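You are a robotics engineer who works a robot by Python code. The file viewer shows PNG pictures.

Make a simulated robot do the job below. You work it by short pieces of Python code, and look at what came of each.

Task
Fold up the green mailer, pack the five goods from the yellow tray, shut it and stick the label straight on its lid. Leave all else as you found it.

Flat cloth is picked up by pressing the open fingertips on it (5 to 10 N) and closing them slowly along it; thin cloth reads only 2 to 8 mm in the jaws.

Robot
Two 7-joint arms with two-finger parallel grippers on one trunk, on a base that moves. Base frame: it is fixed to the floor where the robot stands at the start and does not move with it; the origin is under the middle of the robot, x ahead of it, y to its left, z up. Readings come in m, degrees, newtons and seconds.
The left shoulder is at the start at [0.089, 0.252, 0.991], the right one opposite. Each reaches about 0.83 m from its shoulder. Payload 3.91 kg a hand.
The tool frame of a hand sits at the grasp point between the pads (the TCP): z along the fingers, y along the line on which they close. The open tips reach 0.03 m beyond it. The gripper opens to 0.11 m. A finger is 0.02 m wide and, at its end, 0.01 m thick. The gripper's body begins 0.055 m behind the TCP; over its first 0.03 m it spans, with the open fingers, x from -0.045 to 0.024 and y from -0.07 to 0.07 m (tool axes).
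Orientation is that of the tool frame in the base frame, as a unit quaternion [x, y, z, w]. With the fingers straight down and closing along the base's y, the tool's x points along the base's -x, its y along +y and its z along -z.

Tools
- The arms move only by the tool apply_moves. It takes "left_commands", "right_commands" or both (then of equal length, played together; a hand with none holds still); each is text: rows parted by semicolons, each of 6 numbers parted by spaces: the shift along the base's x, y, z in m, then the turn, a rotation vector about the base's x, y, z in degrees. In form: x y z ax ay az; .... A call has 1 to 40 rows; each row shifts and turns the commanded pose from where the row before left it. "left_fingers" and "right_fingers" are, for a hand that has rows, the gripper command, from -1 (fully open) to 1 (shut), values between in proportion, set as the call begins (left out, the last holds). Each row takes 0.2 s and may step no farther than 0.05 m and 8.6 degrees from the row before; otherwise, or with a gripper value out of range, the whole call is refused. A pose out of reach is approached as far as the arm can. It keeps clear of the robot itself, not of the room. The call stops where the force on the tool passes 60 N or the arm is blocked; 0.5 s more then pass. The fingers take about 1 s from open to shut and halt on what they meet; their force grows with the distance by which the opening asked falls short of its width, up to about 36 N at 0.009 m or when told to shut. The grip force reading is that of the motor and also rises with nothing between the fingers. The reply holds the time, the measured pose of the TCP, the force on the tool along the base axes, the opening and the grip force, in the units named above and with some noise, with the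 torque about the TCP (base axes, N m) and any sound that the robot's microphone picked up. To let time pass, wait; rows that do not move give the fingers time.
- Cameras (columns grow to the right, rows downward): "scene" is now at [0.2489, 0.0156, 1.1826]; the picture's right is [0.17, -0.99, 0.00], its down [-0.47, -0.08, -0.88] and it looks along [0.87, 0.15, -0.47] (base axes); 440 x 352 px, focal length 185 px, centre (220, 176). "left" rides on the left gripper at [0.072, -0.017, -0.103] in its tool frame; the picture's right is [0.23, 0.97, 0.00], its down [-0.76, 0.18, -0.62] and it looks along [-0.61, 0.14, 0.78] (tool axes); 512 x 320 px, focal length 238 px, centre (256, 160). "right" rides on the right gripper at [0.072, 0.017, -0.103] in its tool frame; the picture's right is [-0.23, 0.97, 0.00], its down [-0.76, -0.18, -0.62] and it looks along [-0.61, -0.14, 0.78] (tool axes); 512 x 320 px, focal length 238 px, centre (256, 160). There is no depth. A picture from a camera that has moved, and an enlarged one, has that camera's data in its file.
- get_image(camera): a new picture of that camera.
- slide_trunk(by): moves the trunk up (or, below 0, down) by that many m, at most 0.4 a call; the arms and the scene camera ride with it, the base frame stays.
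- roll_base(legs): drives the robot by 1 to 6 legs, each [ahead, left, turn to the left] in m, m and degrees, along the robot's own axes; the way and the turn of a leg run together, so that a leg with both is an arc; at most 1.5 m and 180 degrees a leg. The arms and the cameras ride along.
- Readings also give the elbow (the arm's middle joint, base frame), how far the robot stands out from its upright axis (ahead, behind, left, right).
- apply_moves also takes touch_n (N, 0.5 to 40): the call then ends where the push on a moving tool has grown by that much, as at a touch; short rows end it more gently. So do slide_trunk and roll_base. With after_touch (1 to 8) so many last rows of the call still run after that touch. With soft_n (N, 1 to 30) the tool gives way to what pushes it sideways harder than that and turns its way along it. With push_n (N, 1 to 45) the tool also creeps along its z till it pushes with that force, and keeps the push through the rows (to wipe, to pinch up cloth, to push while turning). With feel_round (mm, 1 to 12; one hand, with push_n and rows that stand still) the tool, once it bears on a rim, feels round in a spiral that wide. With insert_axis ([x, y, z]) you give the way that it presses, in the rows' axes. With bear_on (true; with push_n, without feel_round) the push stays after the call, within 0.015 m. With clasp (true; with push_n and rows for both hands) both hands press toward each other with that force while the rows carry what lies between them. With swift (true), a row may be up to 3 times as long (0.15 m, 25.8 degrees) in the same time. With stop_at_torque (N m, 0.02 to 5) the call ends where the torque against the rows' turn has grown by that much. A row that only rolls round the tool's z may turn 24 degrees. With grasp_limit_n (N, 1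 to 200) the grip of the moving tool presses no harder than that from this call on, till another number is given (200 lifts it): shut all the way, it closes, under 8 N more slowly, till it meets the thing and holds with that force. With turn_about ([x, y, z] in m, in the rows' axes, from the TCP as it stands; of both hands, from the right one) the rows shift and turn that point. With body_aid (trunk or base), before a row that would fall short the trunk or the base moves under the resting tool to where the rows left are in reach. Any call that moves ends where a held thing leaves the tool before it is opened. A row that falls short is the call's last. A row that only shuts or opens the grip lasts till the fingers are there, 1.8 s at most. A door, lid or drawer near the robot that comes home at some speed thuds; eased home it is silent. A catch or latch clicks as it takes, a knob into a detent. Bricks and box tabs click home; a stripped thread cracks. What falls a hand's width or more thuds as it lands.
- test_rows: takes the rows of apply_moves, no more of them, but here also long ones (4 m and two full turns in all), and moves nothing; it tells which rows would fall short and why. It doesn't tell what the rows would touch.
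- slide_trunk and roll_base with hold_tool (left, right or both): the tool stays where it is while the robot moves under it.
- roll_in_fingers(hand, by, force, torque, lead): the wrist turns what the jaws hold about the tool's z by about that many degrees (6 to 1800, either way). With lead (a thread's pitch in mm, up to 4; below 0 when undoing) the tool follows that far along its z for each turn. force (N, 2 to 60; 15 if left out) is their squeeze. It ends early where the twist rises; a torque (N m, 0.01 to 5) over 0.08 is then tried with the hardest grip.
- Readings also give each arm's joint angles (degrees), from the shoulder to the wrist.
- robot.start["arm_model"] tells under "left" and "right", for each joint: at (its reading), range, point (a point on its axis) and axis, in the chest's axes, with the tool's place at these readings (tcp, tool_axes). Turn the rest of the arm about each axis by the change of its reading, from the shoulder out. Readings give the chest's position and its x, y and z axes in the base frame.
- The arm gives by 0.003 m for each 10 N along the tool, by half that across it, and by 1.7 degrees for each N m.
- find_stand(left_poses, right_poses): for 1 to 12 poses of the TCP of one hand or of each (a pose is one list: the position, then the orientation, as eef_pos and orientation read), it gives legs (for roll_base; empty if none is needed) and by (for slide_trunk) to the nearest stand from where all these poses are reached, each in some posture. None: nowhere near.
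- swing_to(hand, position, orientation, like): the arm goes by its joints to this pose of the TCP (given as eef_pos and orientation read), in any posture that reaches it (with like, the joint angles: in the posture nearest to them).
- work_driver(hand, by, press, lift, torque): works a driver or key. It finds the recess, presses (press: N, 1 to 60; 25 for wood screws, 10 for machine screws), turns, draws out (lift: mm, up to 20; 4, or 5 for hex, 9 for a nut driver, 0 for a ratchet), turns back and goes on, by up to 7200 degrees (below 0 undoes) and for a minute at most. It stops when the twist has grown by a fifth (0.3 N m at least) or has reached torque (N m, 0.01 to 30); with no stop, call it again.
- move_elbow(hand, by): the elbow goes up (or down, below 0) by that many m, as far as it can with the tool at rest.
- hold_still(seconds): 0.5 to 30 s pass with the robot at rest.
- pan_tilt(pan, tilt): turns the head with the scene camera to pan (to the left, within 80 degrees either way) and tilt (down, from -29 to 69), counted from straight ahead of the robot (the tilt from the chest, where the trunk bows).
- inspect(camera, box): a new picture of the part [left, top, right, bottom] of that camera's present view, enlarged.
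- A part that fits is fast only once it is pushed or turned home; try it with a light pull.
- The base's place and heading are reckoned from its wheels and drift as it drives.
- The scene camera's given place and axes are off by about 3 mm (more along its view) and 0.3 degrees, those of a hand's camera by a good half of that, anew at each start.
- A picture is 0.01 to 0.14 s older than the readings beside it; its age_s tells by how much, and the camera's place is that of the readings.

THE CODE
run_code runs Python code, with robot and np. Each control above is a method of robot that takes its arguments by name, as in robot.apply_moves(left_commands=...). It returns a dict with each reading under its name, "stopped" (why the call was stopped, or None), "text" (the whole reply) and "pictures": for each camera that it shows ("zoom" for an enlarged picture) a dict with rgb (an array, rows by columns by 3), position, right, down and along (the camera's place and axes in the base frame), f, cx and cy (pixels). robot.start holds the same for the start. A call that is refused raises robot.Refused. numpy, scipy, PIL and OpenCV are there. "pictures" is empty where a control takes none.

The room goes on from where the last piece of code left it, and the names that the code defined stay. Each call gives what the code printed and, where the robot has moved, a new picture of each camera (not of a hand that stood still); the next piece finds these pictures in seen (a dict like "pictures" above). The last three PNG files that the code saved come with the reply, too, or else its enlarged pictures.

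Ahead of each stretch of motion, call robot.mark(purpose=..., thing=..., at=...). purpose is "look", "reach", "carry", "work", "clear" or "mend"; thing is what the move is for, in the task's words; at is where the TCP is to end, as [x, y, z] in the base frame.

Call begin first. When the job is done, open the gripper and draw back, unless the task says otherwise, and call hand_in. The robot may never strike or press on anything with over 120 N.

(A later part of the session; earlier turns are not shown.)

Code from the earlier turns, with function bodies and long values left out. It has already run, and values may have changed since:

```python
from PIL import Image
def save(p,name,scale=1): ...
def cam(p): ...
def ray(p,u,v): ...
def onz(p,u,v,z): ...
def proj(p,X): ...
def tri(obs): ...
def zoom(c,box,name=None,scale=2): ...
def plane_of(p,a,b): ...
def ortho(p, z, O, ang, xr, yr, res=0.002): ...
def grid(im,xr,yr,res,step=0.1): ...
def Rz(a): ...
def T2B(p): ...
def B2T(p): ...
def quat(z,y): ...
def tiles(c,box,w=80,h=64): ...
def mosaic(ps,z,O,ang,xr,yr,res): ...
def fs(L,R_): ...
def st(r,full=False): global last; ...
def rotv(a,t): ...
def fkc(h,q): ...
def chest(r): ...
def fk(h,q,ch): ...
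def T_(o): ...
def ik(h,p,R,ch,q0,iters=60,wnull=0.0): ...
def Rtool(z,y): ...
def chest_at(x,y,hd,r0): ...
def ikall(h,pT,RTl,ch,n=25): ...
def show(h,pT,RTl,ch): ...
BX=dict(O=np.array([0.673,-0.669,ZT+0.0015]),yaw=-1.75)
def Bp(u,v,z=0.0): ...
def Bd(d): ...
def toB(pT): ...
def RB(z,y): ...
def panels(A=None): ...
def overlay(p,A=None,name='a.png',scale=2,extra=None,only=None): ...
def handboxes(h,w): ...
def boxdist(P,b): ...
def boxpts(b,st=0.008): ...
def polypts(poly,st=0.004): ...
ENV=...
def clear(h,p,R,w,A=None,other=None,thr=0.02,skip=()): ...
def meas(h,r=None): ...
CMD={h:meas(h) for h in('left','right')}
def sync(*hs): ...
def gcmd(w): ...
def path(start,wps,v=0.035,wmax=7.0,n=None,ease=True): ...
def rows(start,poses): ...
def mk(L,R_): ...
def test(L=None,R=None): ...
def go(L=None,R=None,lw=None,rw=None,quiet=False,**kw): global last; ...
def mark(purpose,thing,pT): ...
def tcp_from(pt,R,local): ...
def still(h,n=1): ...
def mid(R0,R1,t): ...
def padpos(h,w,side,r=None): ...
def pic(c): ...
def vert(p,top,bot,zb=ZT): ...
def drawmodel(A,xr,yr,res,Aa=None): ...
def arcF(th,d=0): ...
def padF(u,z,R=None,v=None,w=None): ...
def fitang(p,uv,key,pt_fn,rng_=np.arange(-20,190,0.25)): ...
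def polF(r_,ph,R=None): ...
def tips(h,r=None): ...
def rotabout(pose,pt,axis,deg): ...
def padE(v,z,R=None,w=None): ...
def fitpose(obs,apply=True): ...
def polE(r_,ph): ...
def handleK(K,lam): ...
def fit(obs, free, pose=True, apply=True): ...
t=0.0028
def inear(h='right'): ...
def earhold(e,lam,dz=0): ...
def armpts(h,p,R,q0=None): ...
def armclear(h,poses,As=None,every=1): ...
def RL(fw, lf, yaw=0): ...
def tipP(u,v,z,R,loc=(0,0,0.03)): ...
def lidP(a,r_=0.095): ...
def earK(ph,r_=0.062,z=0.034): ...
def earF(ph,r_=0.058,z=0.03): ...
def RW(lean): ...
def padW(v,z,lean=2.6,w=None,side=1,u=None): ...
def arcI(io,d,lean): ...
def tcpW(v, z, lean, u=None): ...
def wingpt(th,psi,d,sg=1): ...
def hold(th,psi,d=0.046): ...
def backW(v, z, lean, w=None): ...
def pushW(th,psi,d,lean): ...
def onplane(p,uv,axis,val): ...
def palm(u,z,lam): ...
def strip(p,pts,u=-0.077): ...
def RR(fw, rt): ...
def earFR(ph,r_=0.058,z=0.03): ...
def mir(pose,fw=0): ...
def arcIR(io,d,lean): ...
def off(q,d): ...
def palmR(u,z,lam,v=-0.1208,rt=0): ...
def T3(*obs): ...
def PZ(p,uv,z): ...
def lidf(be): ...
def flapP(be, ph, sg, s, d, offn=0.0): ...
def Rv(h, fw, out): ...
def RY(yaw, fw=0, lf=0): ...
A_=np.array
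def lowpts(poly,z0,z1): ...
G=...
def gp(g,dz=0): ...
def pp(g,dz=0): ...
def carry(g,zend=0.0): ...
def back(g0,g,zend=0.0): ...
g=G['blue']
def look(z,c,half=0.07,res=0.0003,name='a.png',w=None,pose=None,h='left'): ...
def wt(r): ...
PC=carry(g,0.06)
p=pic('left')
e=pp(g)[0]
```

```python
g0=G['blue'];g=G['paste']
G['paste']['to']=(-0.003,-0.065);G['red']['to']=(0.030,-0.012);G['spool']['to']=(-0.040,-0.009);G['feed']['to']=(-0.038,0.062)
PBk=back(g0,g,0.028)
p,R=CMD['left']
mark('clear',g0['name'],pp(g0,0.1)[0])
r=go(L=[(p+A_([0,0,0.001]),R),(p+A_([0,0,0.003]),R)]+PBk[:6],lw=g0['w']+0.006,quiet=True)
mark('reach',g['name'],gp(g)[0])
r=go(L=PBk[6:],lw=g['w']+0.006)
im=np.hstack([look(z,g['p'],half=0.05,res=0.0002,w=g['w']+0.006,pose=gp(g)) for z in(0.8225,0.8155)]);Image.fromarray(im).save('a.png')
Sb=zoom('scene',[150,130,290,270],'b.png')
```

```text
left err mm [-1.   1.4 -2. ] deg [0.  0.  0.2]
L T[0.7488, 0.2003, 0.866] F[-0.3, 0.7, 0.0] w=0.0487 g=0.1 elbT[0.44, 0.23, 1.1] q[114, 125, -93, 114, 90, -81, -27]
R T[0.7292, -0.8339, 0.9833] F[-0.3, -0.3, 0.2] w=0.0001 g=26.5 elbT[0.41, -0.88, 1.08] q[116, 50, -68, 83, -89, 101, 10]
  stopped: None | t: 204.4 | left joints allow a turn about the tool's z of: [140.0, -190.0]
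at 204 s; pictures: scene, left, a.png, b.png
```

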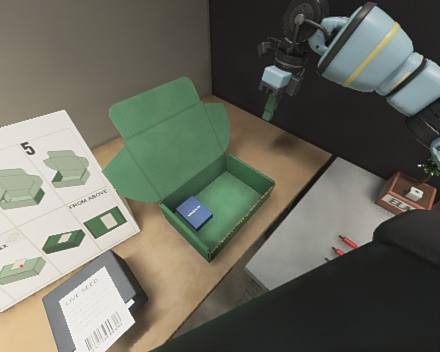

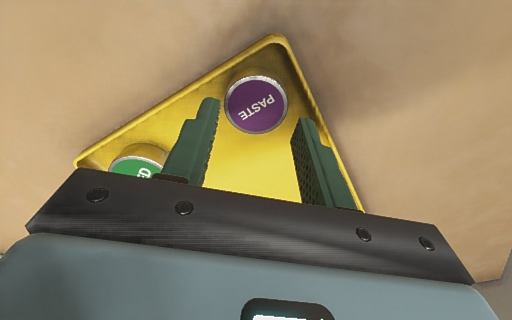

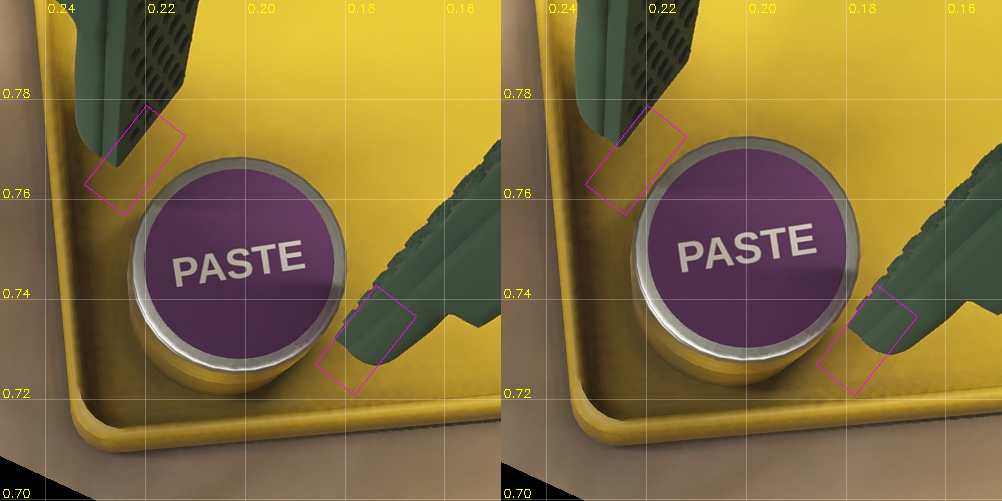

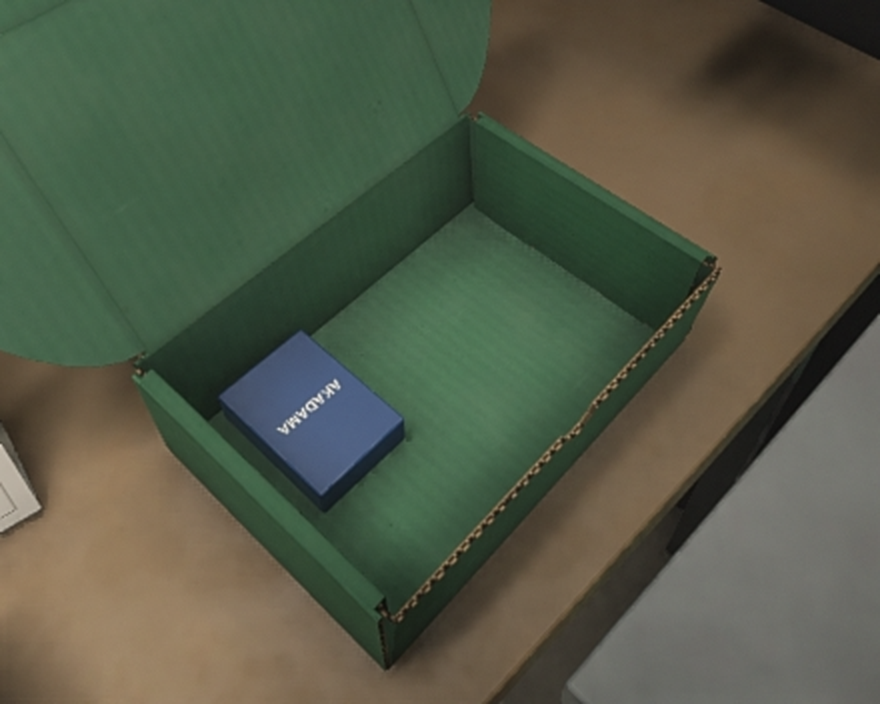

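```python
g['p']=(0.7528,0.1974);g['to']=(0.002,-0.065)
r=go(L=path(CMD['left'],[(*gp(g,0.015),0.012),(*gp(g,0.001),0.012)],n=3,ease=False))
r=go(L=still('left',2),lw=g['w']-0.006,quiet=True);print(r['left_gripper_width'],r['left_finger_force'],wt(r))
save(pic('left'),'a.png',2)
```

```text
left err mm [ 1.2  1.4 -0.9] deg [-0.  -0.2  0.2]
L T[0.754, 0.1988, 0.8401] F[0.7, -0.7, 0.0] w=0.0487 g=0.2 elbT[0.45, 0.23, 1.1] q[114, 124, -97, 112, 89, -76, -26]
R T[0.7293, -0.8338, 0.9832] F[0.2, 0.8, 0.2] w=0.0001 g=26.7 elbT[0.41, -0.88, 1.08] q[116, 50, -68, 83, -89, 101, 10]
  stopped: None | t: 205.4 | left joints allow a turn about the tool's z of: [140.0, -200.0]
0.0423 20.8 ['left_mean force: [0.01, 0.33, 0.25]']
at 206 s; pictures: scene, left, a.png
```

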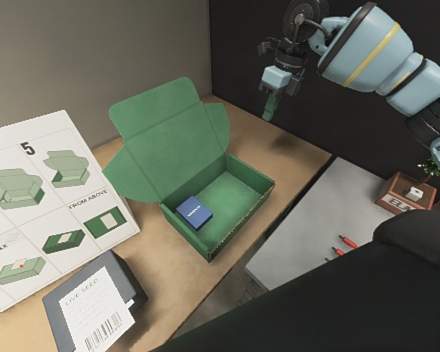

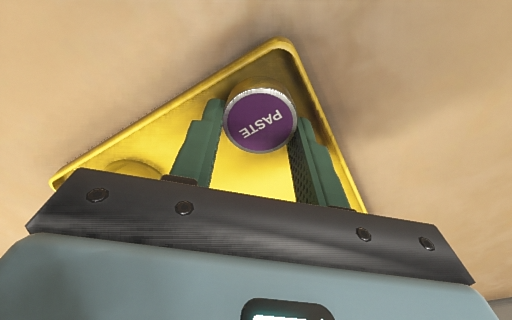

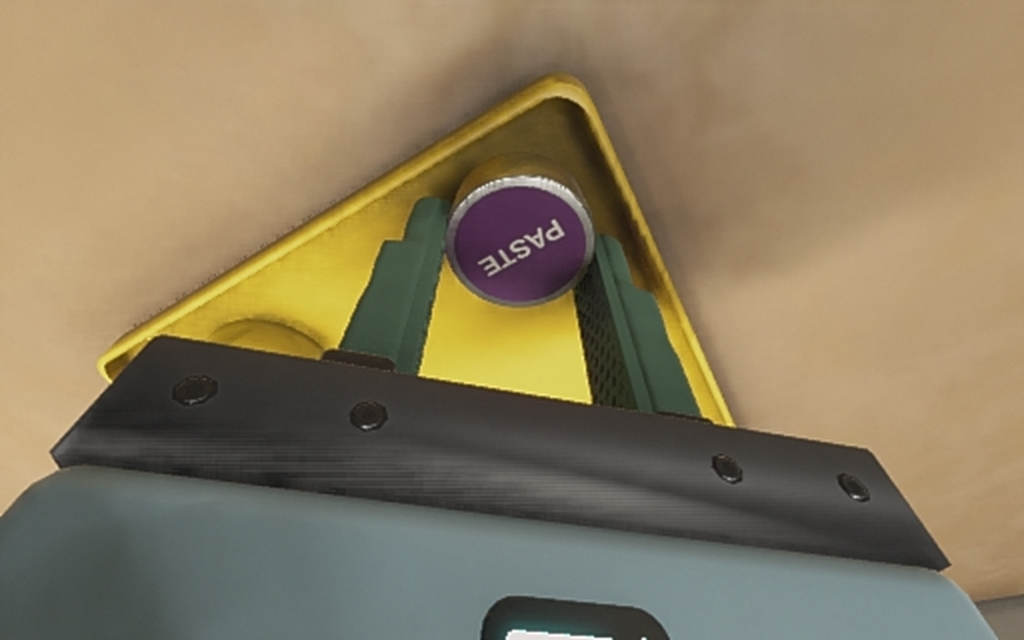

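```python
pT,RT_=meas('left');c=B2T(onz(pic('left'),260,120,0.8225));print('tin in tool',np.round(RT_.T@(c-pT),4))
g['to']=(0.003,-0.064);g['z']=0.841
PC=carry(g,0.0)
o=robot.test_rows(**mk(PC,None));print(len(PC),o['text'])
for i in range(16,len(PC),2): print(i,np.round(PC[i][0],3),clear('left',*PC[i],0.045,thr=0.02,other=(*meas('right'),0)))
if 'every row' in o['text']:
    mark('carry',g['name'],pp(g)[0])
    r=go(L=PC+[PC[-1]]);print(np.round(toB(meas('left')[0]),4))
```

```text
tin in tool [0.007  0.0008 0.0176]
30 left hand would fall short: row 24, 25 (row 24: the arm would meet the robot's body; short by 0.021 m and 0.0 degrees; no clear posture reaches the last pose from here; it does with the base 0.0 m ahead and -0.1 to the left; it does with the tool turned by [-9.0, -12.0, 0.0] degrees about the base axes; with body_aid the robot looks for a place from which the rows are in reach)
16 [ 0.729 -0.392  0.958] 
18 [ 0.706 -0.481  0.957] 
20 [ 0.693 -0.559  0.955] 
22 [ 0.69  -0.628  0.949] 
24 [ 0.69  -0.659  0.924] 
26 [ 0.69  -0.662  0.879] SR/F- 18, IR/F- 12
28 [ 0.69  -0.662  0.848] base/f+ 17, FR/F- 17, KR/F- 16, SR/F- 18, IR/F- 12, table/f+ 18.4
at 206 s; pictures: scene
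```

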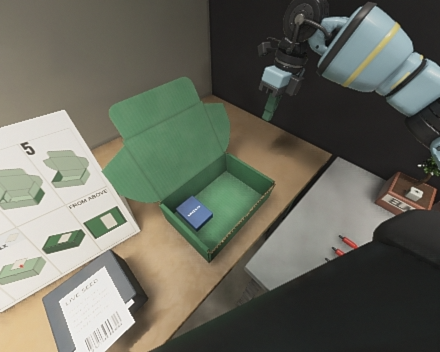

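```python
g['to']=(-0.032,-0.005)
PC=carry(g,0.0)
o=robot.test_rows(**mk(PC,None));print(len(PC),o['text'])
for i in range(16,len(PC),2): print(i,np.round(PC[i][0],3),clear('left',*PC[i],0.045,thr=0.02,other=(*meas('right'),0)))
if 'every row' in o['text']:
    mark('carry',g['name'],pp(g)[0])
    r=go(L=PC+[PC[-1]]);print(np.round(toB(meas('left')[0]),4))
```

```text
29 every row is in reach
16 [ 0.717 -0.386  0.958] 
18 [ 0.677 -0.467  0.956] 
20 [ 0.659 -0.537  0.953] 
22 [ 0.653 -0.594  0.941] 
24 [ 0.653 -0.604  0.899] 
26 [ 0.653 -0.604  0.86 ] 
28 [ 0.653 -0.604  0.84 ] base/f+ 9, table/f+ 10.5
  left err mm [-1.8  0.2 -0.6] deg [ 0.2 -0.1  0.1]
L T[0.651, -0.604, 0.8399] F[0.2, 0.9, -0.4] w=0.0423 g=20.9 elbT[0.75, -0.31, 1.04] q[114, -10, -92, 80, 83, -88, 115]
R T[0.7292, -0.8339, 0.9833] F[0.1, -0.2, 0.3] w=0.0001 g=26.1 elbT[0.42, -0.88, 1.08] q[116, 50, -68, 83, -88, 101, 10]
  stopped: None | t: 212.4 | left joints allow a turn about the tool's z of: [280.0, -70.0]
[-0.0338 -0.0047  0.0399]
at 212 s; pictures: scene, left
```

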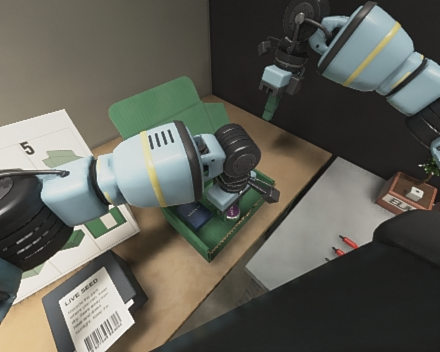

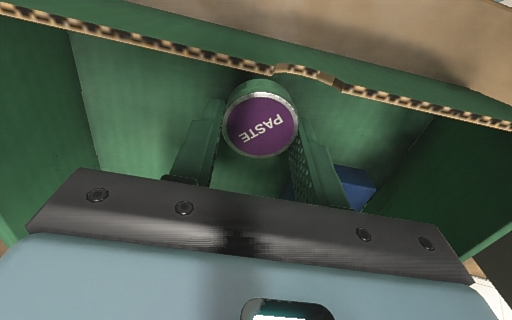

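```python
g0=G['paste'];g=G['red'];g['p']=(0.8825,0.1045)
PBk=back(g0,g,0.0)
p,R=CMD['left']
P0=[(p+A_([0,0,-0.001]),R),(p+A_([0,0,0.001]),R)]
o=robot.test_rows(**mk(P0+PBk,None));print(len(PBk),o['text'])
if 'every row' in o['text']:
    mark('clear',g0['name'],pp(g0,0.1)[0])
    r=go(L=P0+PBk[:6],lw=g0['w']+0.008,quiet=True)
    mark('reach',g['name'],gp(g)[0])
    r=go(L=PBk[6:],lw=g['w']+0.016)
    im=look(0.8185,g['p'],w=g['w']+0.016,pose=meas('left'));Image.fromarray(im).save('a.png')
    Sb=zoom('scene',[150,130,290,270],'b.png')
```

```text
27 every row is in reach
  left err mm [ 0.8  1.5 -0.6] deg [0.2 0.2 0.3]
L T[0.8833, 0.106, 0.8364] F[0.5, -0.6, -0.3] w=0.0691 g=0.1 elbT[0.6, 0.21, 1.09] q[101, 98, -83, 101, 90, -77, -56]
R T[0.7292, -0.8339, 0.9832] F[0.4, 0.7, 0.3] w=0.0001 g=26.3 elbT[0.41, -0.88, 1.08] q[116, 50, -68, 83, -89, 101, 9]
  stopped: None | t: 219.1 | left joints allow a turn about the tool's z of: [110.0, -220.0]
at 219 s; pictures: scene, left, a.png, b.png
```

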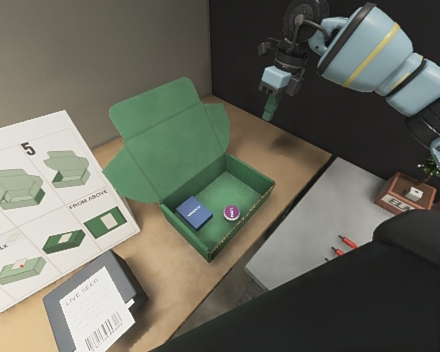

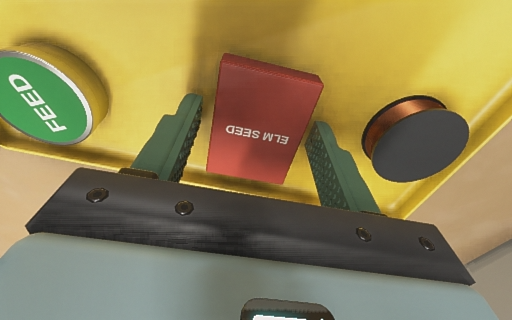

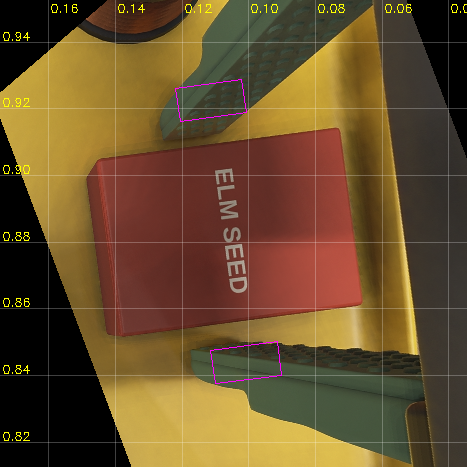

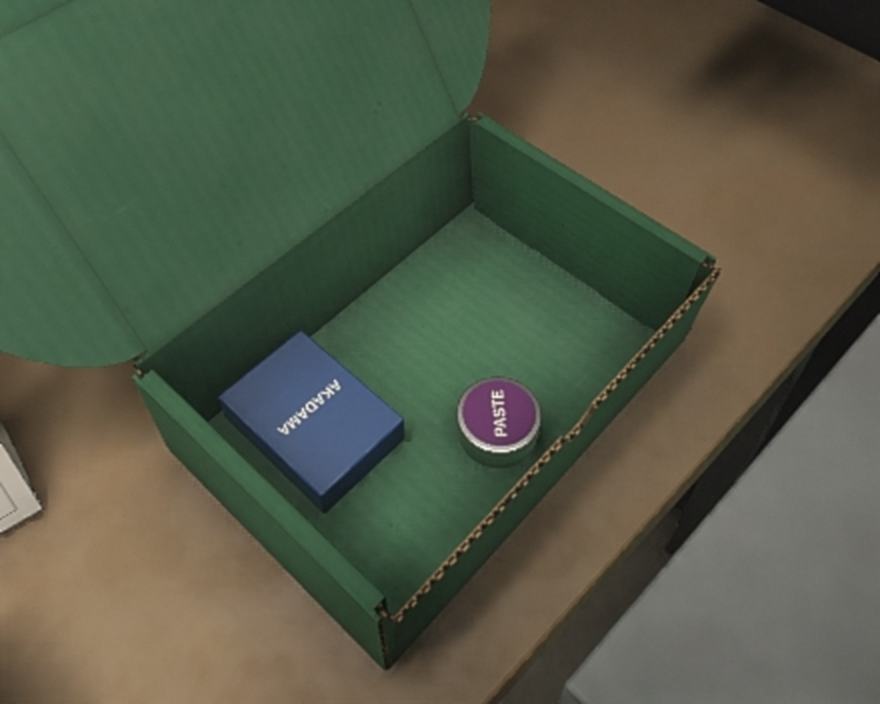

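```python
ims=[look(z,(0.9765,0.132),half=0.05,res=0.0002) for z in(0.804,0.826)];Image.fromarray(np.hstack(ims)).save('a.png')
r=go(L=still('left',2),lw=g['w']-0.007,quiet=True);print(r['left_gripper_width'],r['left_finger_force'],wt(r))
g['to']=(0.029,-0.013);g['w']=r['left_gripper_width']
PC=carry(g,0.0)
o=robot.test_rows(**mk(PC,None));print(len(PC),o['text'])
if 'every row' in o['text'] and 0.048<g['w']<0.058 and r['left_finger_force']>12:
    mark('carry',g['name'],pp(g)[0])
    r=go(L=PC+[PC[-1]]);print(np.round(toB(meas('left')[0]),4))
```

```text
0.0531 24.9 ['left_mean force: [-0.16, -0.06, -0.31]']
28 every row is in reach
  left err mm [-0.6 -0.1 -2.4] deg [ 0.3  0.  -0.1]
L T[0.7134, -0.61, 0.8341] F[-0.2, -0.1, 0.4] w=0.0531 g=24.5 elbT[0.75, -0.3, 1.04] q[113, -9, -91, 70, 82, -88, 104]
R T[0.7292, -0.834, 0.9833] F[0.1, -0.5, -0.2] w=0.0001 g=26.3 elbT[0.42, -0.88, 1.08] q[116, 50, -68, 83, -89, 101, 10]
  stopped: None | t: 226.1 | left joints allow a turn about the tool's z of: [270.0, -70.0]
[ 0.0284 -0.013   0.0341]
at 226 s; pictures: scene, left, a.png
```

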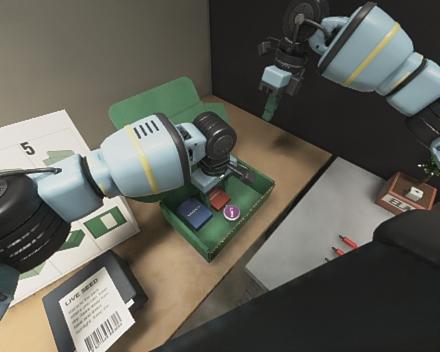

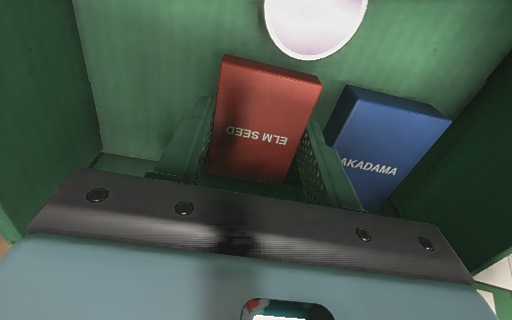

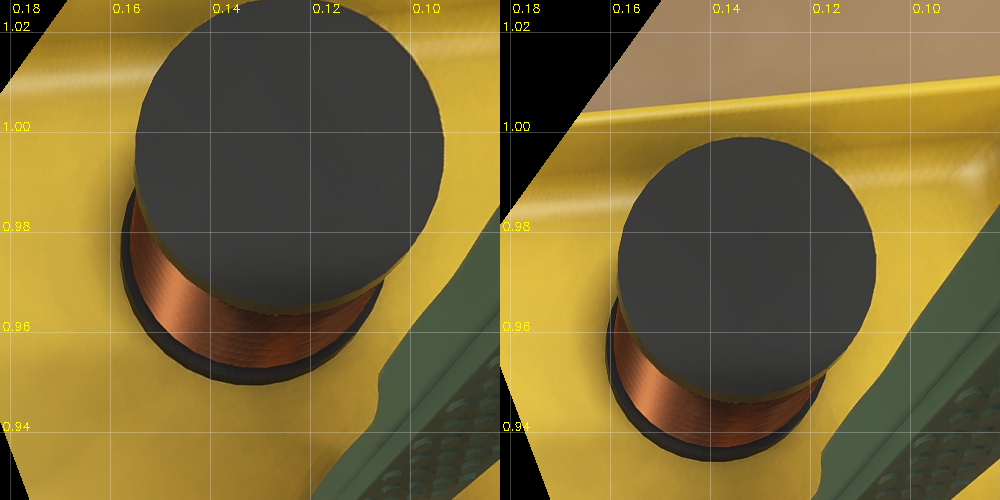

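```python
g0=G['red'];g=G['spool'];g['p']=(0.9755,0.131);g['z']=0.838
PBk=back(g0,g,0.0)
p,R=CMD['left']
P0=[(p,R),(p+A_([0,0,0.002]),R)]
o=robot.test_rows(**mk(P0+PBk,None));print(len(PBk),o['text'])
for i in range(10,len(PBk),2): print(i,np.round(PBk[i][0],3),clear('left',*PBk[i],0.07,thr=0.03))
ok=min(boxdist((ENV['card']-q[0])@q[1],b).min() for q in PBk for b in handboxes('left',0.07).values());print('card',ok)
if 'every row' in o['text'] and ok>0.02:
    mark('clear',g0['name'],pp(g0,0.1)[0])
    r=go(L=P0+PBk[:6],lw=g0['w']+0.006,quiet=True)
    mark('reach',g['name'],gp(g)[0])
    r=go(L=PBk[6:],lw=g['w']+0.018)
    im=look(0.8235,g['p'],w=g['w']+0.018,pose=meas('left'));Image.fromarray(im).save('a.png')
    Sb=zoom('scene',[150,130,290,270],'b.png')
```

```text
29 every row is in reach
10 [ 0.738 -0.348  0.958] 
12 [ 0.751 -0.261  0.958] 
14 [ 0.767 -0.174  0.955] 
16 [ 0.79  -0.092  0.951] 
18 [ 0.832 -0.02   0.944] 
20 [0.894 0.046 0.934] card/f- 3
22 [0.945 0.095 0.919] 
24 [0.972 0.127 0.889] 
26 [0.976 0.131 0.86 ] tray/f- 25
28 [0.976 0.131 0.838] tray/f- 21, table/f+ 8.0
card 0.0025735250773203586
at 226 s; pictures: scene
```

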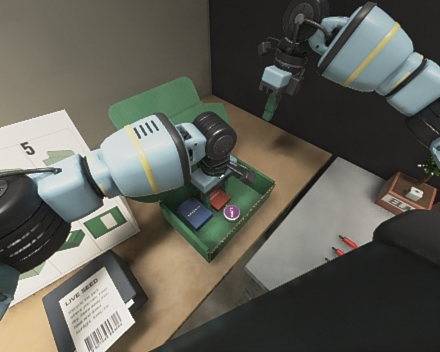

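```python
def cardgap(P,w): return min(boxdist((ENV['card']-q[0])@q[1],b).min() for q in P for b in handboxes('left',w).values())
def back2(g0,g):
    y0,y1=BX['yaw'],g['yaw'];e=pp(g0)[0];Ry=lambda k: RY(y0+(y1-y0)*k)
    w=[(e+A_([0,0,0.035]),Ry(0),0.024),(e+A_([0,0,0.075]),Ry(0),0.034),(e+A_([0,0.03,0.108]),Ry(0.02),0.038),(A_([0.745,-0.30,0.958]),Ry(0.25)),(A_([0.775,-0.08,0.95]),Ry(0.58)),(A_([0.835,0.085,0.935]),Ry(0.8)),(A_([0.945,0.13,0.905]),Ry(0.97)),(gp(g,0.035)[0],Ry(1),0.03),(gp(g)[0],Ry(1),0.016)]
    return path(pp(g0),w,v=0.046)
PBk=back2(g0,g);o=robot.test_rows(**mk(P0+PBk,None));ok=cardgap(PBk,0.071);print(len(PBk),o['text'],ok)
if 'every row' in o['text'] and ok>0.02:
    mark('clear',g0['name'],pp(g0,0.1)[0])
    r=go(L=P0+PBk[:6],lw=g0['w']+0.006,quiet=True)
    mark('reach',g['name'],gp(g)[0])
    r=go(L=PBk[6:],lw=g['w']+0.018)
    im=look(0.8235,g['p'],w=g['w']+0.018,pose=meas('left'));Image.fromarray(im).save('a.png')
    Sb=zoom('scene',[150,130,290,270],'b.png')
```

```text
29 every row is in reach 0.05846741222995686
  left err mm [ 0.   1.5 -1.7] deg [ 0.2 -0.1  0.1]
L T[0.9755, 0.1325, 0.8363] F[0.1, 0.5, 0.4] w=0.0710 g=0.2 elbT[0.67, 0.17, 1.07] q[100, 84, -78, 75, 90, -82, 29]
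R T[0.7291, -0.8338, 0.9832] F[-0.2, -0.3, 0.4] w=0.0001 g=26.2 elbT[0.42, -0.88, 1.08] q[116, 50, -68, 83, -88, 101, 10]
  stopped: None | t: 233.3 | left joints allow a turn about the tool's z of: [200.0, -140.0]
at 233 s; pictures: scene, left, a.png, b.png
```

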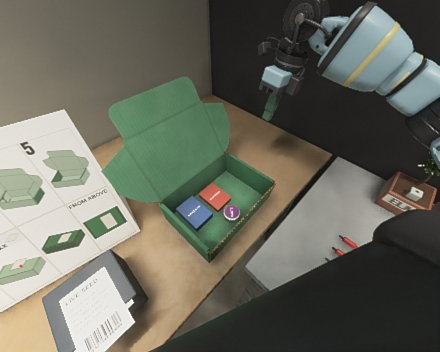

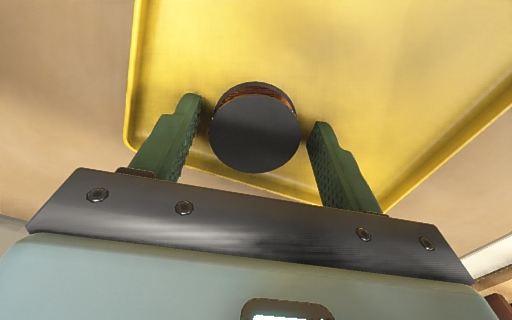

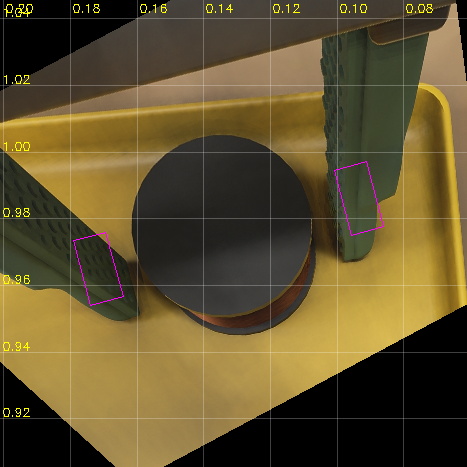

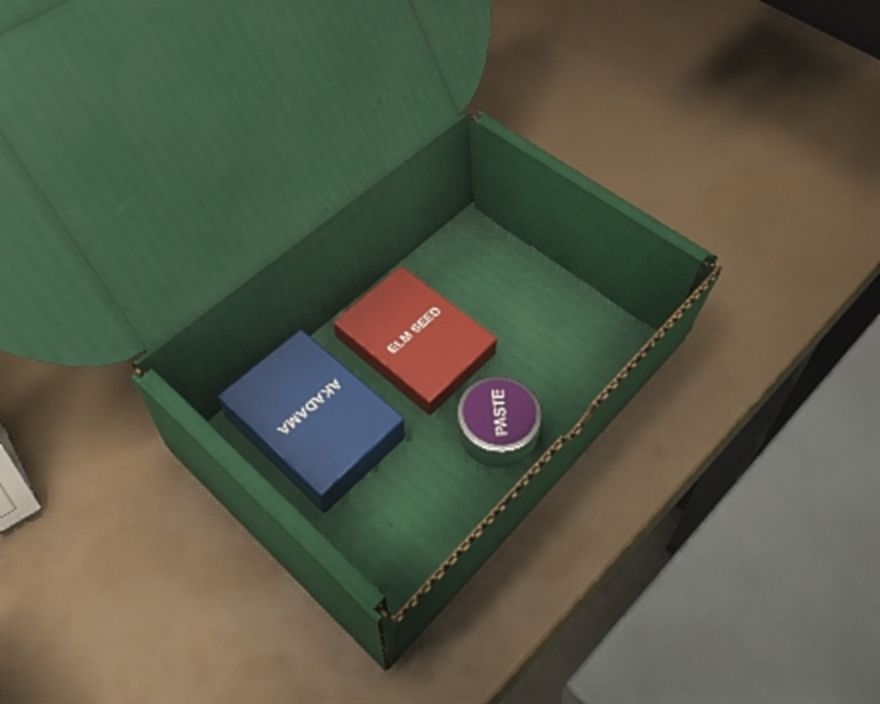

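```python
r=go(L=still('left',2),lw=g['w']-0.007,quiet=True);print(r['left_gripper_width'],r['left_finger_force'],wt(r))
g['w']=r['left_gripper_width'];g['to']=(-0.039,0.062)
y0,y1=g['yaw'],BX['yaw'];Ry=lambda k: RY(y0+(y1-y0)*k);e=Bp(*g['to'],0.0358)
PC=path(gp(g),[(gp(g,0.025)[0],Ry(0),0.022),(A_([0.945,0.13,0.905]),Ry(0.05),0.036),(A_([0.835,0.085,0.935]),Ry(0.2)),(A_([0.775,-0.08,0.95]),Ry(0.42)),(A_([0.742,-0.30,0.958]),Ry(0.75)),(A_([0.665,-0.45,0.955]),Ry(0.96)),(e+A_([0,0.008,0.10]),Ry(1),0.034),(e+A_([0,0,0.06]),Ry(1),0.028),(e+A_([0,0,0.015]),Ry(1),0.024),(e,Ry(1),0.012)],v=0.046)
o=robot.test_rows(**mk(PC,None));ok=cardgap(PC,0.055);print(len(PC),o['text'],ok)
for i in range(20,len(PC),2): print(i,np.round(PC[i][0],3),clear('left',*PC[i],0.06,thr=0.02))
if 'every row' in o['text'] and 0.046<g['w']<0.058 and r['left_finger_force']>12 and ok>0.03:
    mark('carry',g['name'],e)
    r=go(L=PC+[PC[-1]]);print(np.round(toB(meas('left')[0]),4))
```

```text
0.053 21.8 ['left_mean force: [-0.03, -0.02, 0.18]']
29 every row is in reach 0.06456549764869675
20 [ 0.656 -0.478  0.952] 
22 [ 0.643 -0.529  0.937] 
24 [ 0.643 -0.537  0.894] FL/f+ 17, SL/f+ 18, IL/f+ 13
26 [ 0.643 -0.537  0.855] FL/F+ 11, SL/F+ 12, IL/F+ 7
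28 [ 0.643 -0.537  0.836] base/f+ 4, FL/F+ 11, SL/rail 12, IL/F+ 7, table/f+ 5.8
  left err mm [-1.8  1.4 -1.1] deg [0.  0.1 0.2]
L T[0.6415, -0.5361, 0.8347] F[-0.5, -0.2, 2.0] w=0.0530 g=21.7 elbT[0.78, -0.26, 1.03] q[111, 0, -92, 98, 81, -90, 124]
R T[0.7291, -0.8338, 0.9832] F[-0.4, -0.0, 0.0] w=0.0001 g=26.3 elbT[0.41, -0.88, 1.08] q[117, 50, -69, 83, -88, 100, 9]
  stopped: None | t: 240.6 | left joints allow a turn about the tool's z of: [290.0, -50.0]
[-0.0407  0.0634  0.0347]
at 241 s; pictures: scene, left
```

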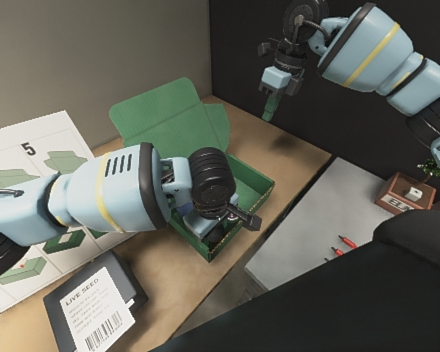

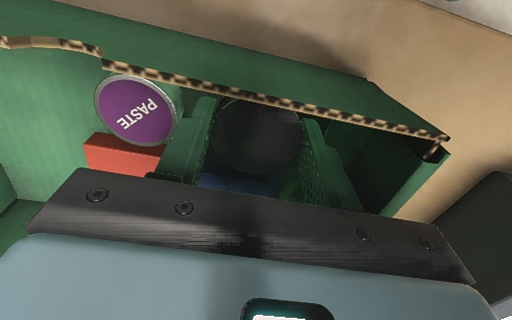

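```python
g0=G['spool'];g=G['feed']
def RF(yaw,k=1): return RY(yaw,-18*k)
def tipT(p,R): return (A_(p)-R[:,2]*0.03,R)
FG=tipT((0.7676,0.0838,0.8115),RF(50));FP=tipP(-0.006,-0.070,0.0098,RF(BX['yaw']+90))
e=CMD['left'][0];R0_=CMD['left'][1];y0=BX['yaw']
Ry=lambda k: RF(y0+(50-y0)*k,k)
w=[(e+A_([0,0,0.035]),Ry(0),0.024),(e+A_([0,0,0.075]),Ry(0),0.034),(e+A_([0.005,0.03,0.11]),Ry(0.02),0.038),(A_([0.735,-0.30,0.955]),Ry(0.3)),(A_([0.765,-0.08,0.935]),Ry(0.66)),(FG[0]+A_([0,-0.018,0.06]),Ry(0.97)),(FG[0]+A_([0,0,0.026]),Ry(1),0.03)]
PBk=path(CMD['left'],w,v=0.046);P0=[(e,R0_),(e+A_([0,0,0.002]),R0_)]
print(clear('left',*FG,g['w']+0.007,thr=0.02),'|',clear('left',*FP,g['w']+0.007,thr=0.03,other=(*meas('right'),0)))
y1=BX['yaw']+90;Rc=lambda k: RF(50+(y1-50)*k)
def carryF(start): return path(start,[(start[0]+A_([0,0,0.025]),Rc(0),0.022),(start[0]+A_([0,-0.03,0.075]),Rc(0.05),0.036),(A_([0.765,-0.10,0.945]),Rc(0.15)),(A_([0.735,-0.30,0.958]),Rc(0.4)),(A_([0.69,-0.52,0.958]),Rc(0.85)),(FP[0]+A_([0,0.02,0.10]),Rc(1),0.036),(FP[0]+A_([0,0.002,0.06]),Rc(1),0.028),(FP[0]+A_([0,0,0.015]),Rc(1),0.024),(*FP,0.012)],v=0.046)
PC=carryF(FG)
armclear('left',P0+PBk+[FG]+PC,every=4);print(cardgap(PBk+PC,0.06))
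o=robot.test_rows(**mk(P0+PBk+[FG],None));print(len(PBk),o['text'])
o2=robot.test_rows(**mk([(e+A_([0,0,0.12]),R0_),(FP[0]+A_([0,0.02,0.10]),FP[1]),FP],None));print(o2['text'])
```

```text
tray/f- 4, table/f+ 8.4 | base/f- 5, F/rail 24, table/f+ 6.7
   arm 0 e0 elb [ 0.78 -0.26  1.03] [111   0 -92  97  81 -90 123] {}
   arm 4 e0 elb [ 0.78 -0.26  1.07] [117  -1 -86  99  87 -94 124] {}
   arm 8 e0 elb [ 0.81 -0.17  1.09] [119  15 -79 114  95 -99 130] {}
   arm 12 e0 elb [0.8  0.02 1.07] [116  50 -73 130 101 -99 122] {}
   arm 16 e0 elb [0.67 0.18 1.09] [109  85 -70 134 106 -95 103] {}
   arm 20 e0 elb [0.54 0.23 1.12] [105 110 -77 120 109 -89  78] {}
   arm 24 e0 elb [0.53 0.23 1.12] [102 111 -89 112 108 -77  69] {}
   arm 28 e0 elb [0.53 0.23 1.12] [105 111 -77 118 112 -88  82] {}
   arm 32 e0 elb [0.62 0.2  1.1 ] [106  94 -68 132 112 -87 118] {}
   arm 36 e0 elb [0.76 0.09 1.07] [111  62 -68 134 102 -86 160] {}
   arm 40 e5 elb [ 0.73 -0.13  1.32] [ 169   15 -133  121  131  -33  171] {}
   arm 44 e4 elb [ 0.65 -0.28  1.31] [ 169  -14 -134   94  157  -32  171] {}
   arm 48 e19 elb [ 0.66 -0.33  1.25] [ 157  -22 -136   80  157  -33  171] {}
   arm 52 e29 elb [ 0.69 -0.34  1.21] [ 148  -22 -138   77  152  -29  171] {}
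0.07238129923521668
22 every row is in reach
left hand would fall short: row 2, 3 (row 2: joint 6, 7 at its end (1 is at the shoulder); short by 0.019 m and 16.0 degrees; another posture of the arm reaches the last pose; with body_aid the robot looks for a place from which the rows are in reach)
at 241 s; pictures: scene
```

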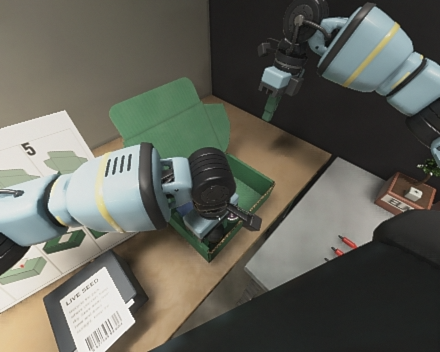

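```python
def RF(yaw,k=1): return RY(yaw,18*k)
FG=tipT((0.7676,0.0838,0.8115),RF(-130));FP=tipP(-0.006,-0.070,0.0098,RF(BX['yaw']-90))
Ry=lambda k: RF(y0+(-130-y0)*k,k)
w=[(e+A_([0,0,0.035]),Ry(0),0.024),(e+A_([0,0,0.075]),Ry(0.02),0.034),(e+A_([0.005,0.03,0.11]),Ry(0.08),0.038),(A_([0.735,-0.30,0.96]),Ry(0.38)),(A_([0.765,-0.08,0.94]),Ry(0.72)),(FG[0]+A_([0,-0.018,0.06]),Ry(0.97)),(FG[0]+A_([0,0,0.026]),Ry(1),0.03)]
PBk=path(CMD['left'],w,v=0.046)
print(clear('left',*FG,g['w']+0.007,thr=0.02),'|',clear('left',*FP,g['w']+0.007,thr=0.03,other=(*meas('right'),0)))
y1=BX['yaw']-90;Rc=lambda k: RF(-130+(y1+130)*k)
PC=carryF(FG)
armclear('left',P0+PBk+[FG]+PC,every=4);print(cardgap(PBk,0.06),cardgap(PC,0.06))
for i in range(4,len(PBk),2): print(i,clear('left',*PBk[i],0.06,thr=0.03),end=';')
for i in range(0,len(PC),2): print(i,clear('left',*PC[i],0.06,thr=0.03),end=';')
o=robot.test_rows(**mk(P0+PBk+[FG],None));print(len(PBk),o['text'])
o2=robot.test_rows(**mk([(e+A_([0,0,0.12]),R0_),(FP[0]+A_([0,0.02,0.10]),FP[1]),FP],None));print(o2['text'])
```

```text
tray/f+ 4, table/f+ 8.4 | base/f+ 5, F/rail 24, table/f+ 6.7
   arm 0 e0 elb [ 0.78 -0.26  1.03] [111   0 -92  97  81 -90 123] {}
   arm 4 e0 elb [ 0.78 -0.26  1.07] [117  -1 -86  99  87 -94 122] {}
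   arm 8 e0 elb [ 0.81 -0.18  1.09] [121  14 -80 116  92 -99 105] {}
   arm 12 e0 elb [ 0.81 -0.01  1.09] [119  43 -75 133  93 -98  67] {}
   arm 16 e0 elb [0.71 0.15 1.08] [113  76 -69 141  97 -90  17] {}
   arm 20 e0 elb [0.58 0.22 1.11] [108 103 -71 135 105 -82 -41] {}
   arm 24 e0 elb [0.52 0.23 1.12] [107 112 -79 120 110 -86 -89] {}
   arm 28 e0 elb [0.53 0.23 1.11] [ 104  111  -91  112  107  -78 -110] {}
   arm 32 e0 elb [0.53 0.23 1.11] [108 111 -79 118 112 -89 -98] {}
   arm 36 e0 elb [0.62 0.2  1.09] [109  94 -71 132 112 -87 -62] {}
   arm 40 e0 elb [0.76 0.09 1.07] [113  63 -71 134 103 -85 -20] {}
   arm 44 e0 elb [ 0.82 -0.1   1.08] [118  29 -77 121  89 -83  14] {}
   arm 48 e0 elb [ 0.79 -0.24  1.09] [120   3 -82  95  83 -82  24] {}
   arm 52 e0 elb [ 0.75 -0.3   1.06] [116  -8 -87  79  78 -76  22] {}
   arm 56 e0 elb [ 0.75 -0.3   1.03] [111  -9 -91  77  74 -72  22] {}
0.07326634956503265 0.07238129923521668
4 ;6 ;8 ;10 ;12 ;14 ;16 ;18 ;20 ;22 ;24 ;0 tray/f+ 14, table/f+ 23.9;2 ;4 ;6 ;8 ;10 ;12 ;14 ;16 ;18 ;20 ;22 ;24 ;26 base/f+ 13, F/rail 28, table/f+ 14.4;26 every row is in reach
every row is in reach
at 241 s; pictures: scene
```

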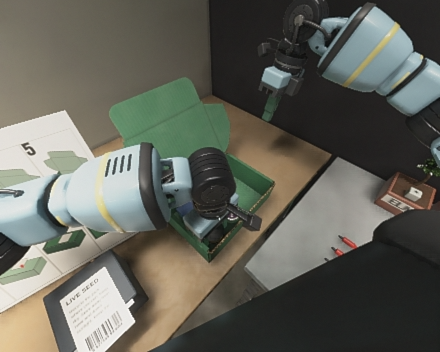

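```python
mark('clear',g0['name'],e+A_([0,0,0.1]))
r=go(L=P0+PBk[:5],lw=g0['w']+0.005,quiet=True)
mark('reach',g['name'],FG[0])
r=go(L=PBk[5:],lw=g['w']+0.007)
im=np.hstack([look(z,(0.7676,0.0846),half=0.055,res=0.00022,w=g['w']+0.007,pose=FG) for z in(0.8225,0.8155)]);Image.fromarray(im).save('a.png')
Sb=zoom('scene',[150,130,290,270],'b.png')
```

```text
left err mm [ 0.6  2.6 -2.3] deg [ 0.1 -0.   0.1]
L T[0.7741, 0.0935, 0.8637] F[1.0, -0.3, 0.9] w=0.0599 g=0.1 elbT[0.52, 0.23, 1.11] q[107, 112, -89, 112, 108, -83, -110]
R T[0.7292, -0.8339, 0.9832] F[-0.1, -0.2, -0.7] w=0.0001 g=26.7 elbT[0.41, -0.88, 1.08] q[116, 50, -69, 83, -88, 100, 9]
  stopped: None | t: 247.9 | left joints allow a turn about the tool's z of: [60.0, -290.0]
at 248 s; pictures: scene, left, a.png, b.png
```

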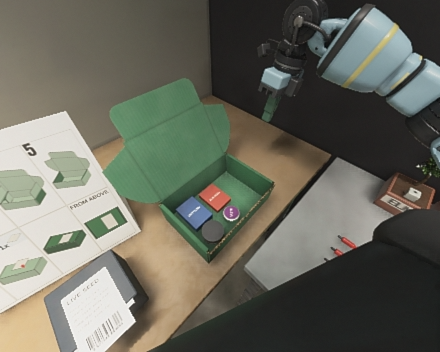

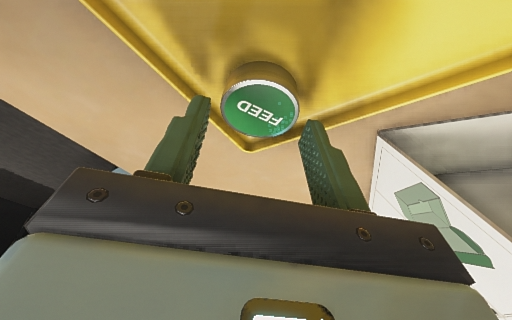

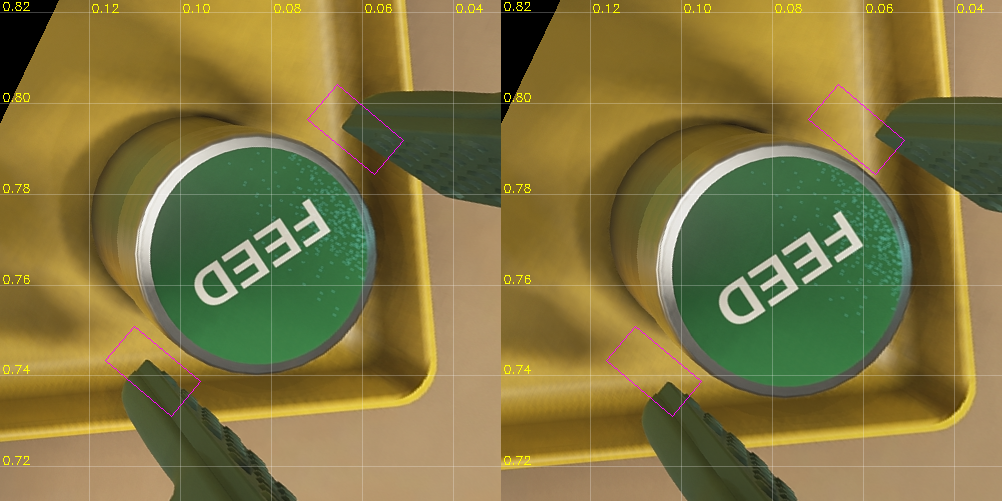

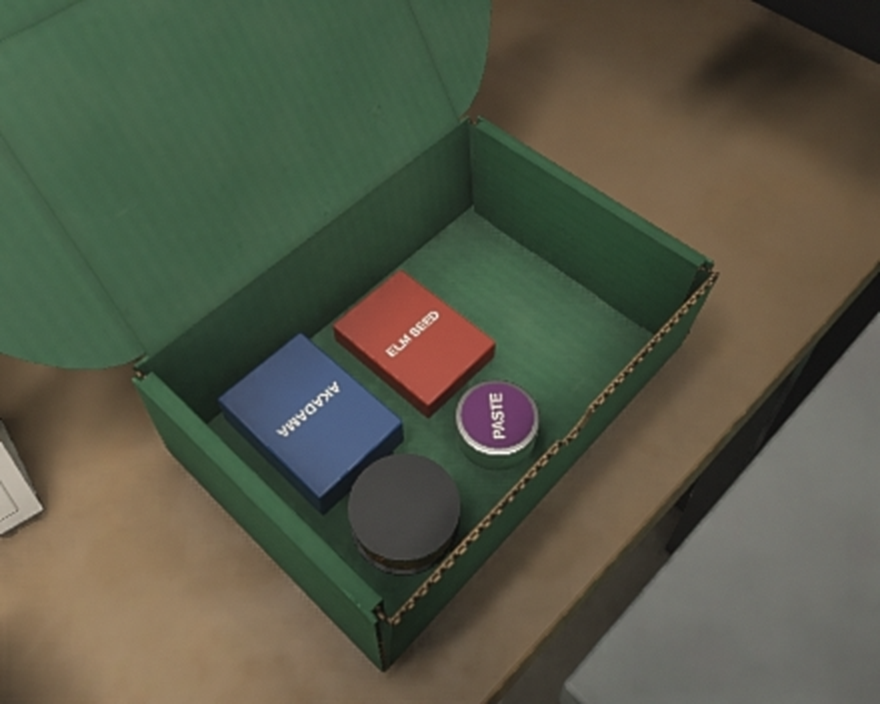

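```python
FG2=(FG[0]+A_([0,-0.0005,0.0015]),FG[1])
r=go(L=path(CMD['left'],[(*FG2,0.012)],n=3),quiet=True);zpick=meas('left')[0][2];print(zpick,np.round(B2T(r['left_contact_force']),1))
r=go(L=still('left',2),lw=g['w']-0.007,quiet=True);print(r['left_gripper_width'],r['left_finger_force'],wt(r))
g['w']=r['left_gripper_width']
FP=(A_([FP[0][0],FP[0][1],zpick-0.0005]),FP[1])
PC=carryF(FG2)
o=robot.test_rows(**mk(PC,None));print(len(PC),o['text'])
if 'every row' in o['text'] and 0.046<g['w']<0.058 and r['left_finger_force']>12:
    mark('carry',g['name'],FP[0])
    r=go(L=PC+[PC[-1]]);print(np.round(toB(meas('left')[0]),4))
    overlay(pic('right'),None,'a.png')
```

```text
0.8412 [0.  0.1 0. ]
0.0527 25.0 ['left_mean force: [-0.17, 0.17, 0.12]']
28 every row is in reach
  left err mm [-1.1  0.3 -0.6] deg [-0.1 -0.1  0. ]
L T[0.6797, -0.6586, 0.8401] F[-0.4, -0.1, -0.1] w=0.0527 g=24.8 elbT[0.75, -0.3, 1.04] q[112, -8, -92, 78, 75, -71, 23]
R T[0.7291, -0.8339, 0.9832] F[0.1, 0.4, 0.8] w=0.0001 g=26.4 elbT[0.42, -0.88, 1.08] q[117, 50, -69, 83, -88, 100, 9]
  stopped: None | t: 255.6 | left joints allow a turn about the tool's z of: [190.0, -160.0]
[-0.0071 -0.0604  0.0401]
at 256 s; pictures: scene, left, a.png
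```

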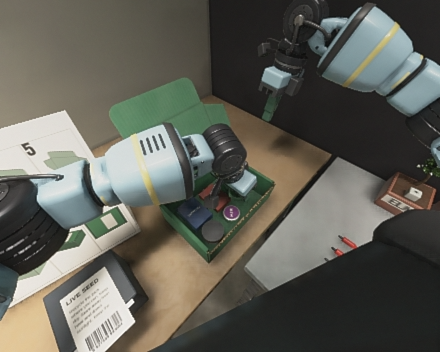

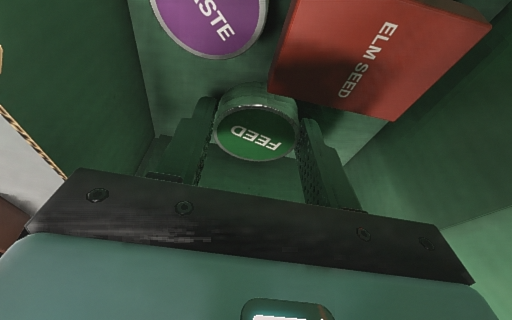

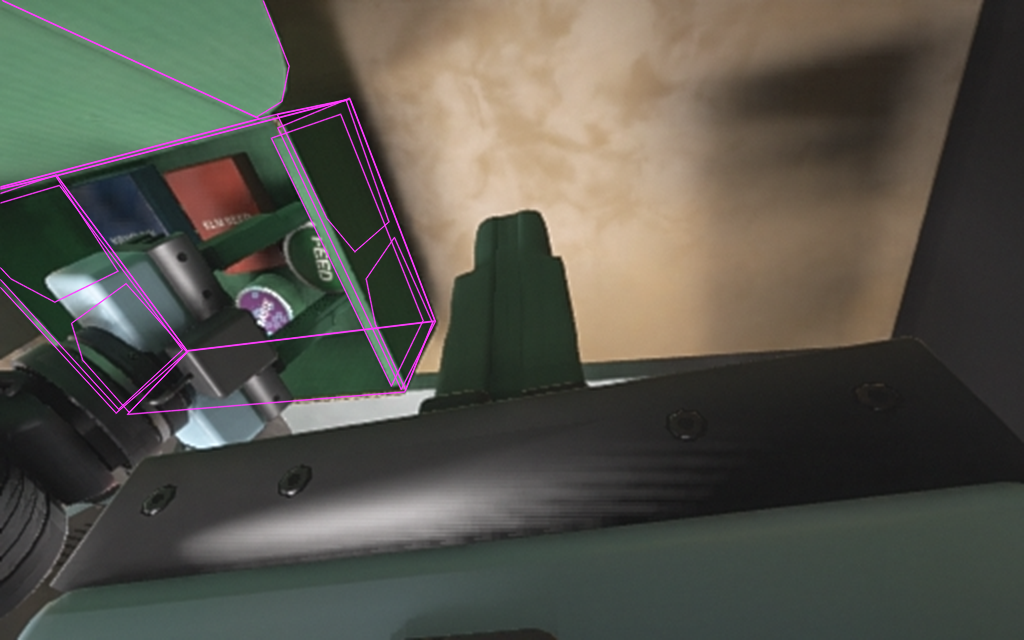

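```python
HU_L=0.0850
def lidf(be):
    b=np.radians(be);return np.array([HU_L,0,0.0748]),np.array([-np.sin(b),0,np.cos(b)]),np.array([-np.cos(b),0,-np.sin(b)])
def flapF(be,ph,sg):
    H,es,n=lidf(be);f=np.radians(ph);V=np.array([0,sg,0.]);ed=V*np.cos(f)+n*np.sin(f);no=-n*np.cos(f)+V*np.sin(f)
    return H+V*0.111,es,ed,no
def pinchD(h,be,ph,ga,s=0.106,d=0.044,tilt=0,dn=0):
    sg=1 if h=='left' else -1;O,es,ed,no=flapF(be,ph,sg);g_=np.radians(ga)
    b=np.cos(g_)*ed+np.sin(g_)*es;k=np.radians(tilt);y=no*np.cos(k)+b*np.sin(k);b=b*np.cos(k)-no*np.sin(k)
    R=RB(-b,y);return tipP(*(O+s*es+d*ed+dn*no),R)
def AA(be,ph,T=0): return dict(K=86,L=be+4,DL=ph,DR=ph,T=T)
KEY=[(-30.7,0,76,27,0.06),(-15,0,76,13,0.03),(-2,0,76,0,0.003),(0,30,76,0,0.003),(2,60,77,0,0.003),(4,91,78,0,0.003),(20,91,80,0,0.003),(30,91,84,0,0.003),(38,91,90,0,0.003)]
for h in('left','right'):
    q=None
    for be,ph,ga,ti,w in KEY:
        P=pinchD(h,be,ph,ga,tilt=ti);q,e,pts=armpts(h,*P,q)
        print(h,be,ph,'e%.0f'%(e*1000),np.round(q).astype(int),'elb',np.round(pts[3],2),'wr',np.round(pts[5],2),'x',np.round(P[1][:,0],1),clear(h,*P,w,A=AA(be,ph),thr=0.02,skip=('D'+h[0].upper(),)))
```

```text
left -30.7 0 e0 [124  30 -79 100  97 -89  13] elb [ 0.82 -0.09  1.11] wr [ 0.83 -0.39  1.18] x [-0.2  1.  -0.2] card/f+ 10
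left -15 0 e0 [126  30 -78 106  97 -89  15] elb [ 0.82 -0.09  1.12] wr [ 0.8  -0.39  1.19] x [-0.1  1.  -0.2] 
left -2 0 e0 [126  30 -78 110  98 -89  16] elb [ 0.82 -0.09  1.12] wr [ 0.77 -0.39  1.19] x [-0.   1.  -0.2] 
left 0 30 e0 [131  26 -81 116  92 -90  56] elb [ 0.81 -0.11  1.15] wr [ 0.71 -0.4   1.19] x [-0.5  0.8 -0.2] 
left 2 60 e0 [134  17 -85 114  91 -95  92] elb [ 0.8  -0.16  1.17] wr [ 0.67 -0.44  1.19] x [-0.9  0.5 -0.3] 
left 4 91 e0 [136   8 -87 106  93 -99 123] elb [ 0.79 -0.21  1.18] wr [ 0.65 -0.49  1.19] x [-1.  -0.1 -0.3] T/body 20
left 20 91 e0 [ 140    0  -93  113   86 -102  136] elb [ 0.77 -0.25  1.19] wr [ 0.58 -0.49  1.15] x [-0.9 -0.  -0.5] T/body 16
left 30 91 e0 [ 140   -5  -96  114   83 -104  142] elb [ 0.75 -0.27  1.19] wr [ 0.55 -0.49  1.12] x [-0.8 -0.  -0.6] T/body 9
left 38 91 e0 [ 140   -7  -98  115   81 -104  146] elb [ 0.74 -0.29  1.19] wr [ 0.53 -0.49  1.1 ] x [-0.8 -0.  -0.6] T/body -2
right -30.7 0 e0 [122  23 -72  50 -88 107 -78] elb [ 0.54 -0.78  1.11] wr [ 0.84 -0.79  1.18] x [0.1 1.  0.2] 
right -15 0 e0 [121  29 -70  62 -85 108 -76] elb [ 0.52 -0.81  1.1 ] wr [ 0.81 -0.8   1.19] x [0.  1.  0.2] 
right -2 0 e0 [120  34 -69  69 -83 109 -76] elb [ 0.5  -0.83  1.1 ] wr [ 0.79 -0.8   1.19] x [-0.   1.   0.2] 
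right 0 30 e0 [117  44 -66  87 -84 101 -40] elb [ 0.45 -0.86  1.08] wr [ 0.73 -0.79  1.19] x [0.5 0.9 0.2] 
right 2 60 e0 [117  49 -67 102 -88  96  -2] elb [ 0.42 -0.87  1.08] wr [ 0.68 -0.76  1.19] x [0.8 0.5 0.3] 
right 4 91 e0 [118  49 -69 111 -94  96  37] elb [ 0.42 -0.87  1.09] wr [ 0.66 -0.71  1.19] x [1.  0.  0.3] 
right 20 91 e0 [ 111   61  -66  128 -104   82   41] elb [ 0.35 -0.89  1.07] wr [ 0.59 -0.71  1.15] x [0.9 0.  0.5] T/cam 19
right 30 91 e0 [ 106   67  -66  135 -111   74   43] elb [ 0.31 -0.9   1.06] wr [ 0.55 -0.71  1.12] x [0.8 0.  0.6] T/cam 15
right 38 91 e0 [ 103   70  -67  137 -114   70   44] elb [ 0.3  -0.9   1.06] wr [ 0.54 -0.71  1.1 ] x [0.8 0.  0.6] T/cam 10
at 256 s; pictures: none, as the robot has not moved
```

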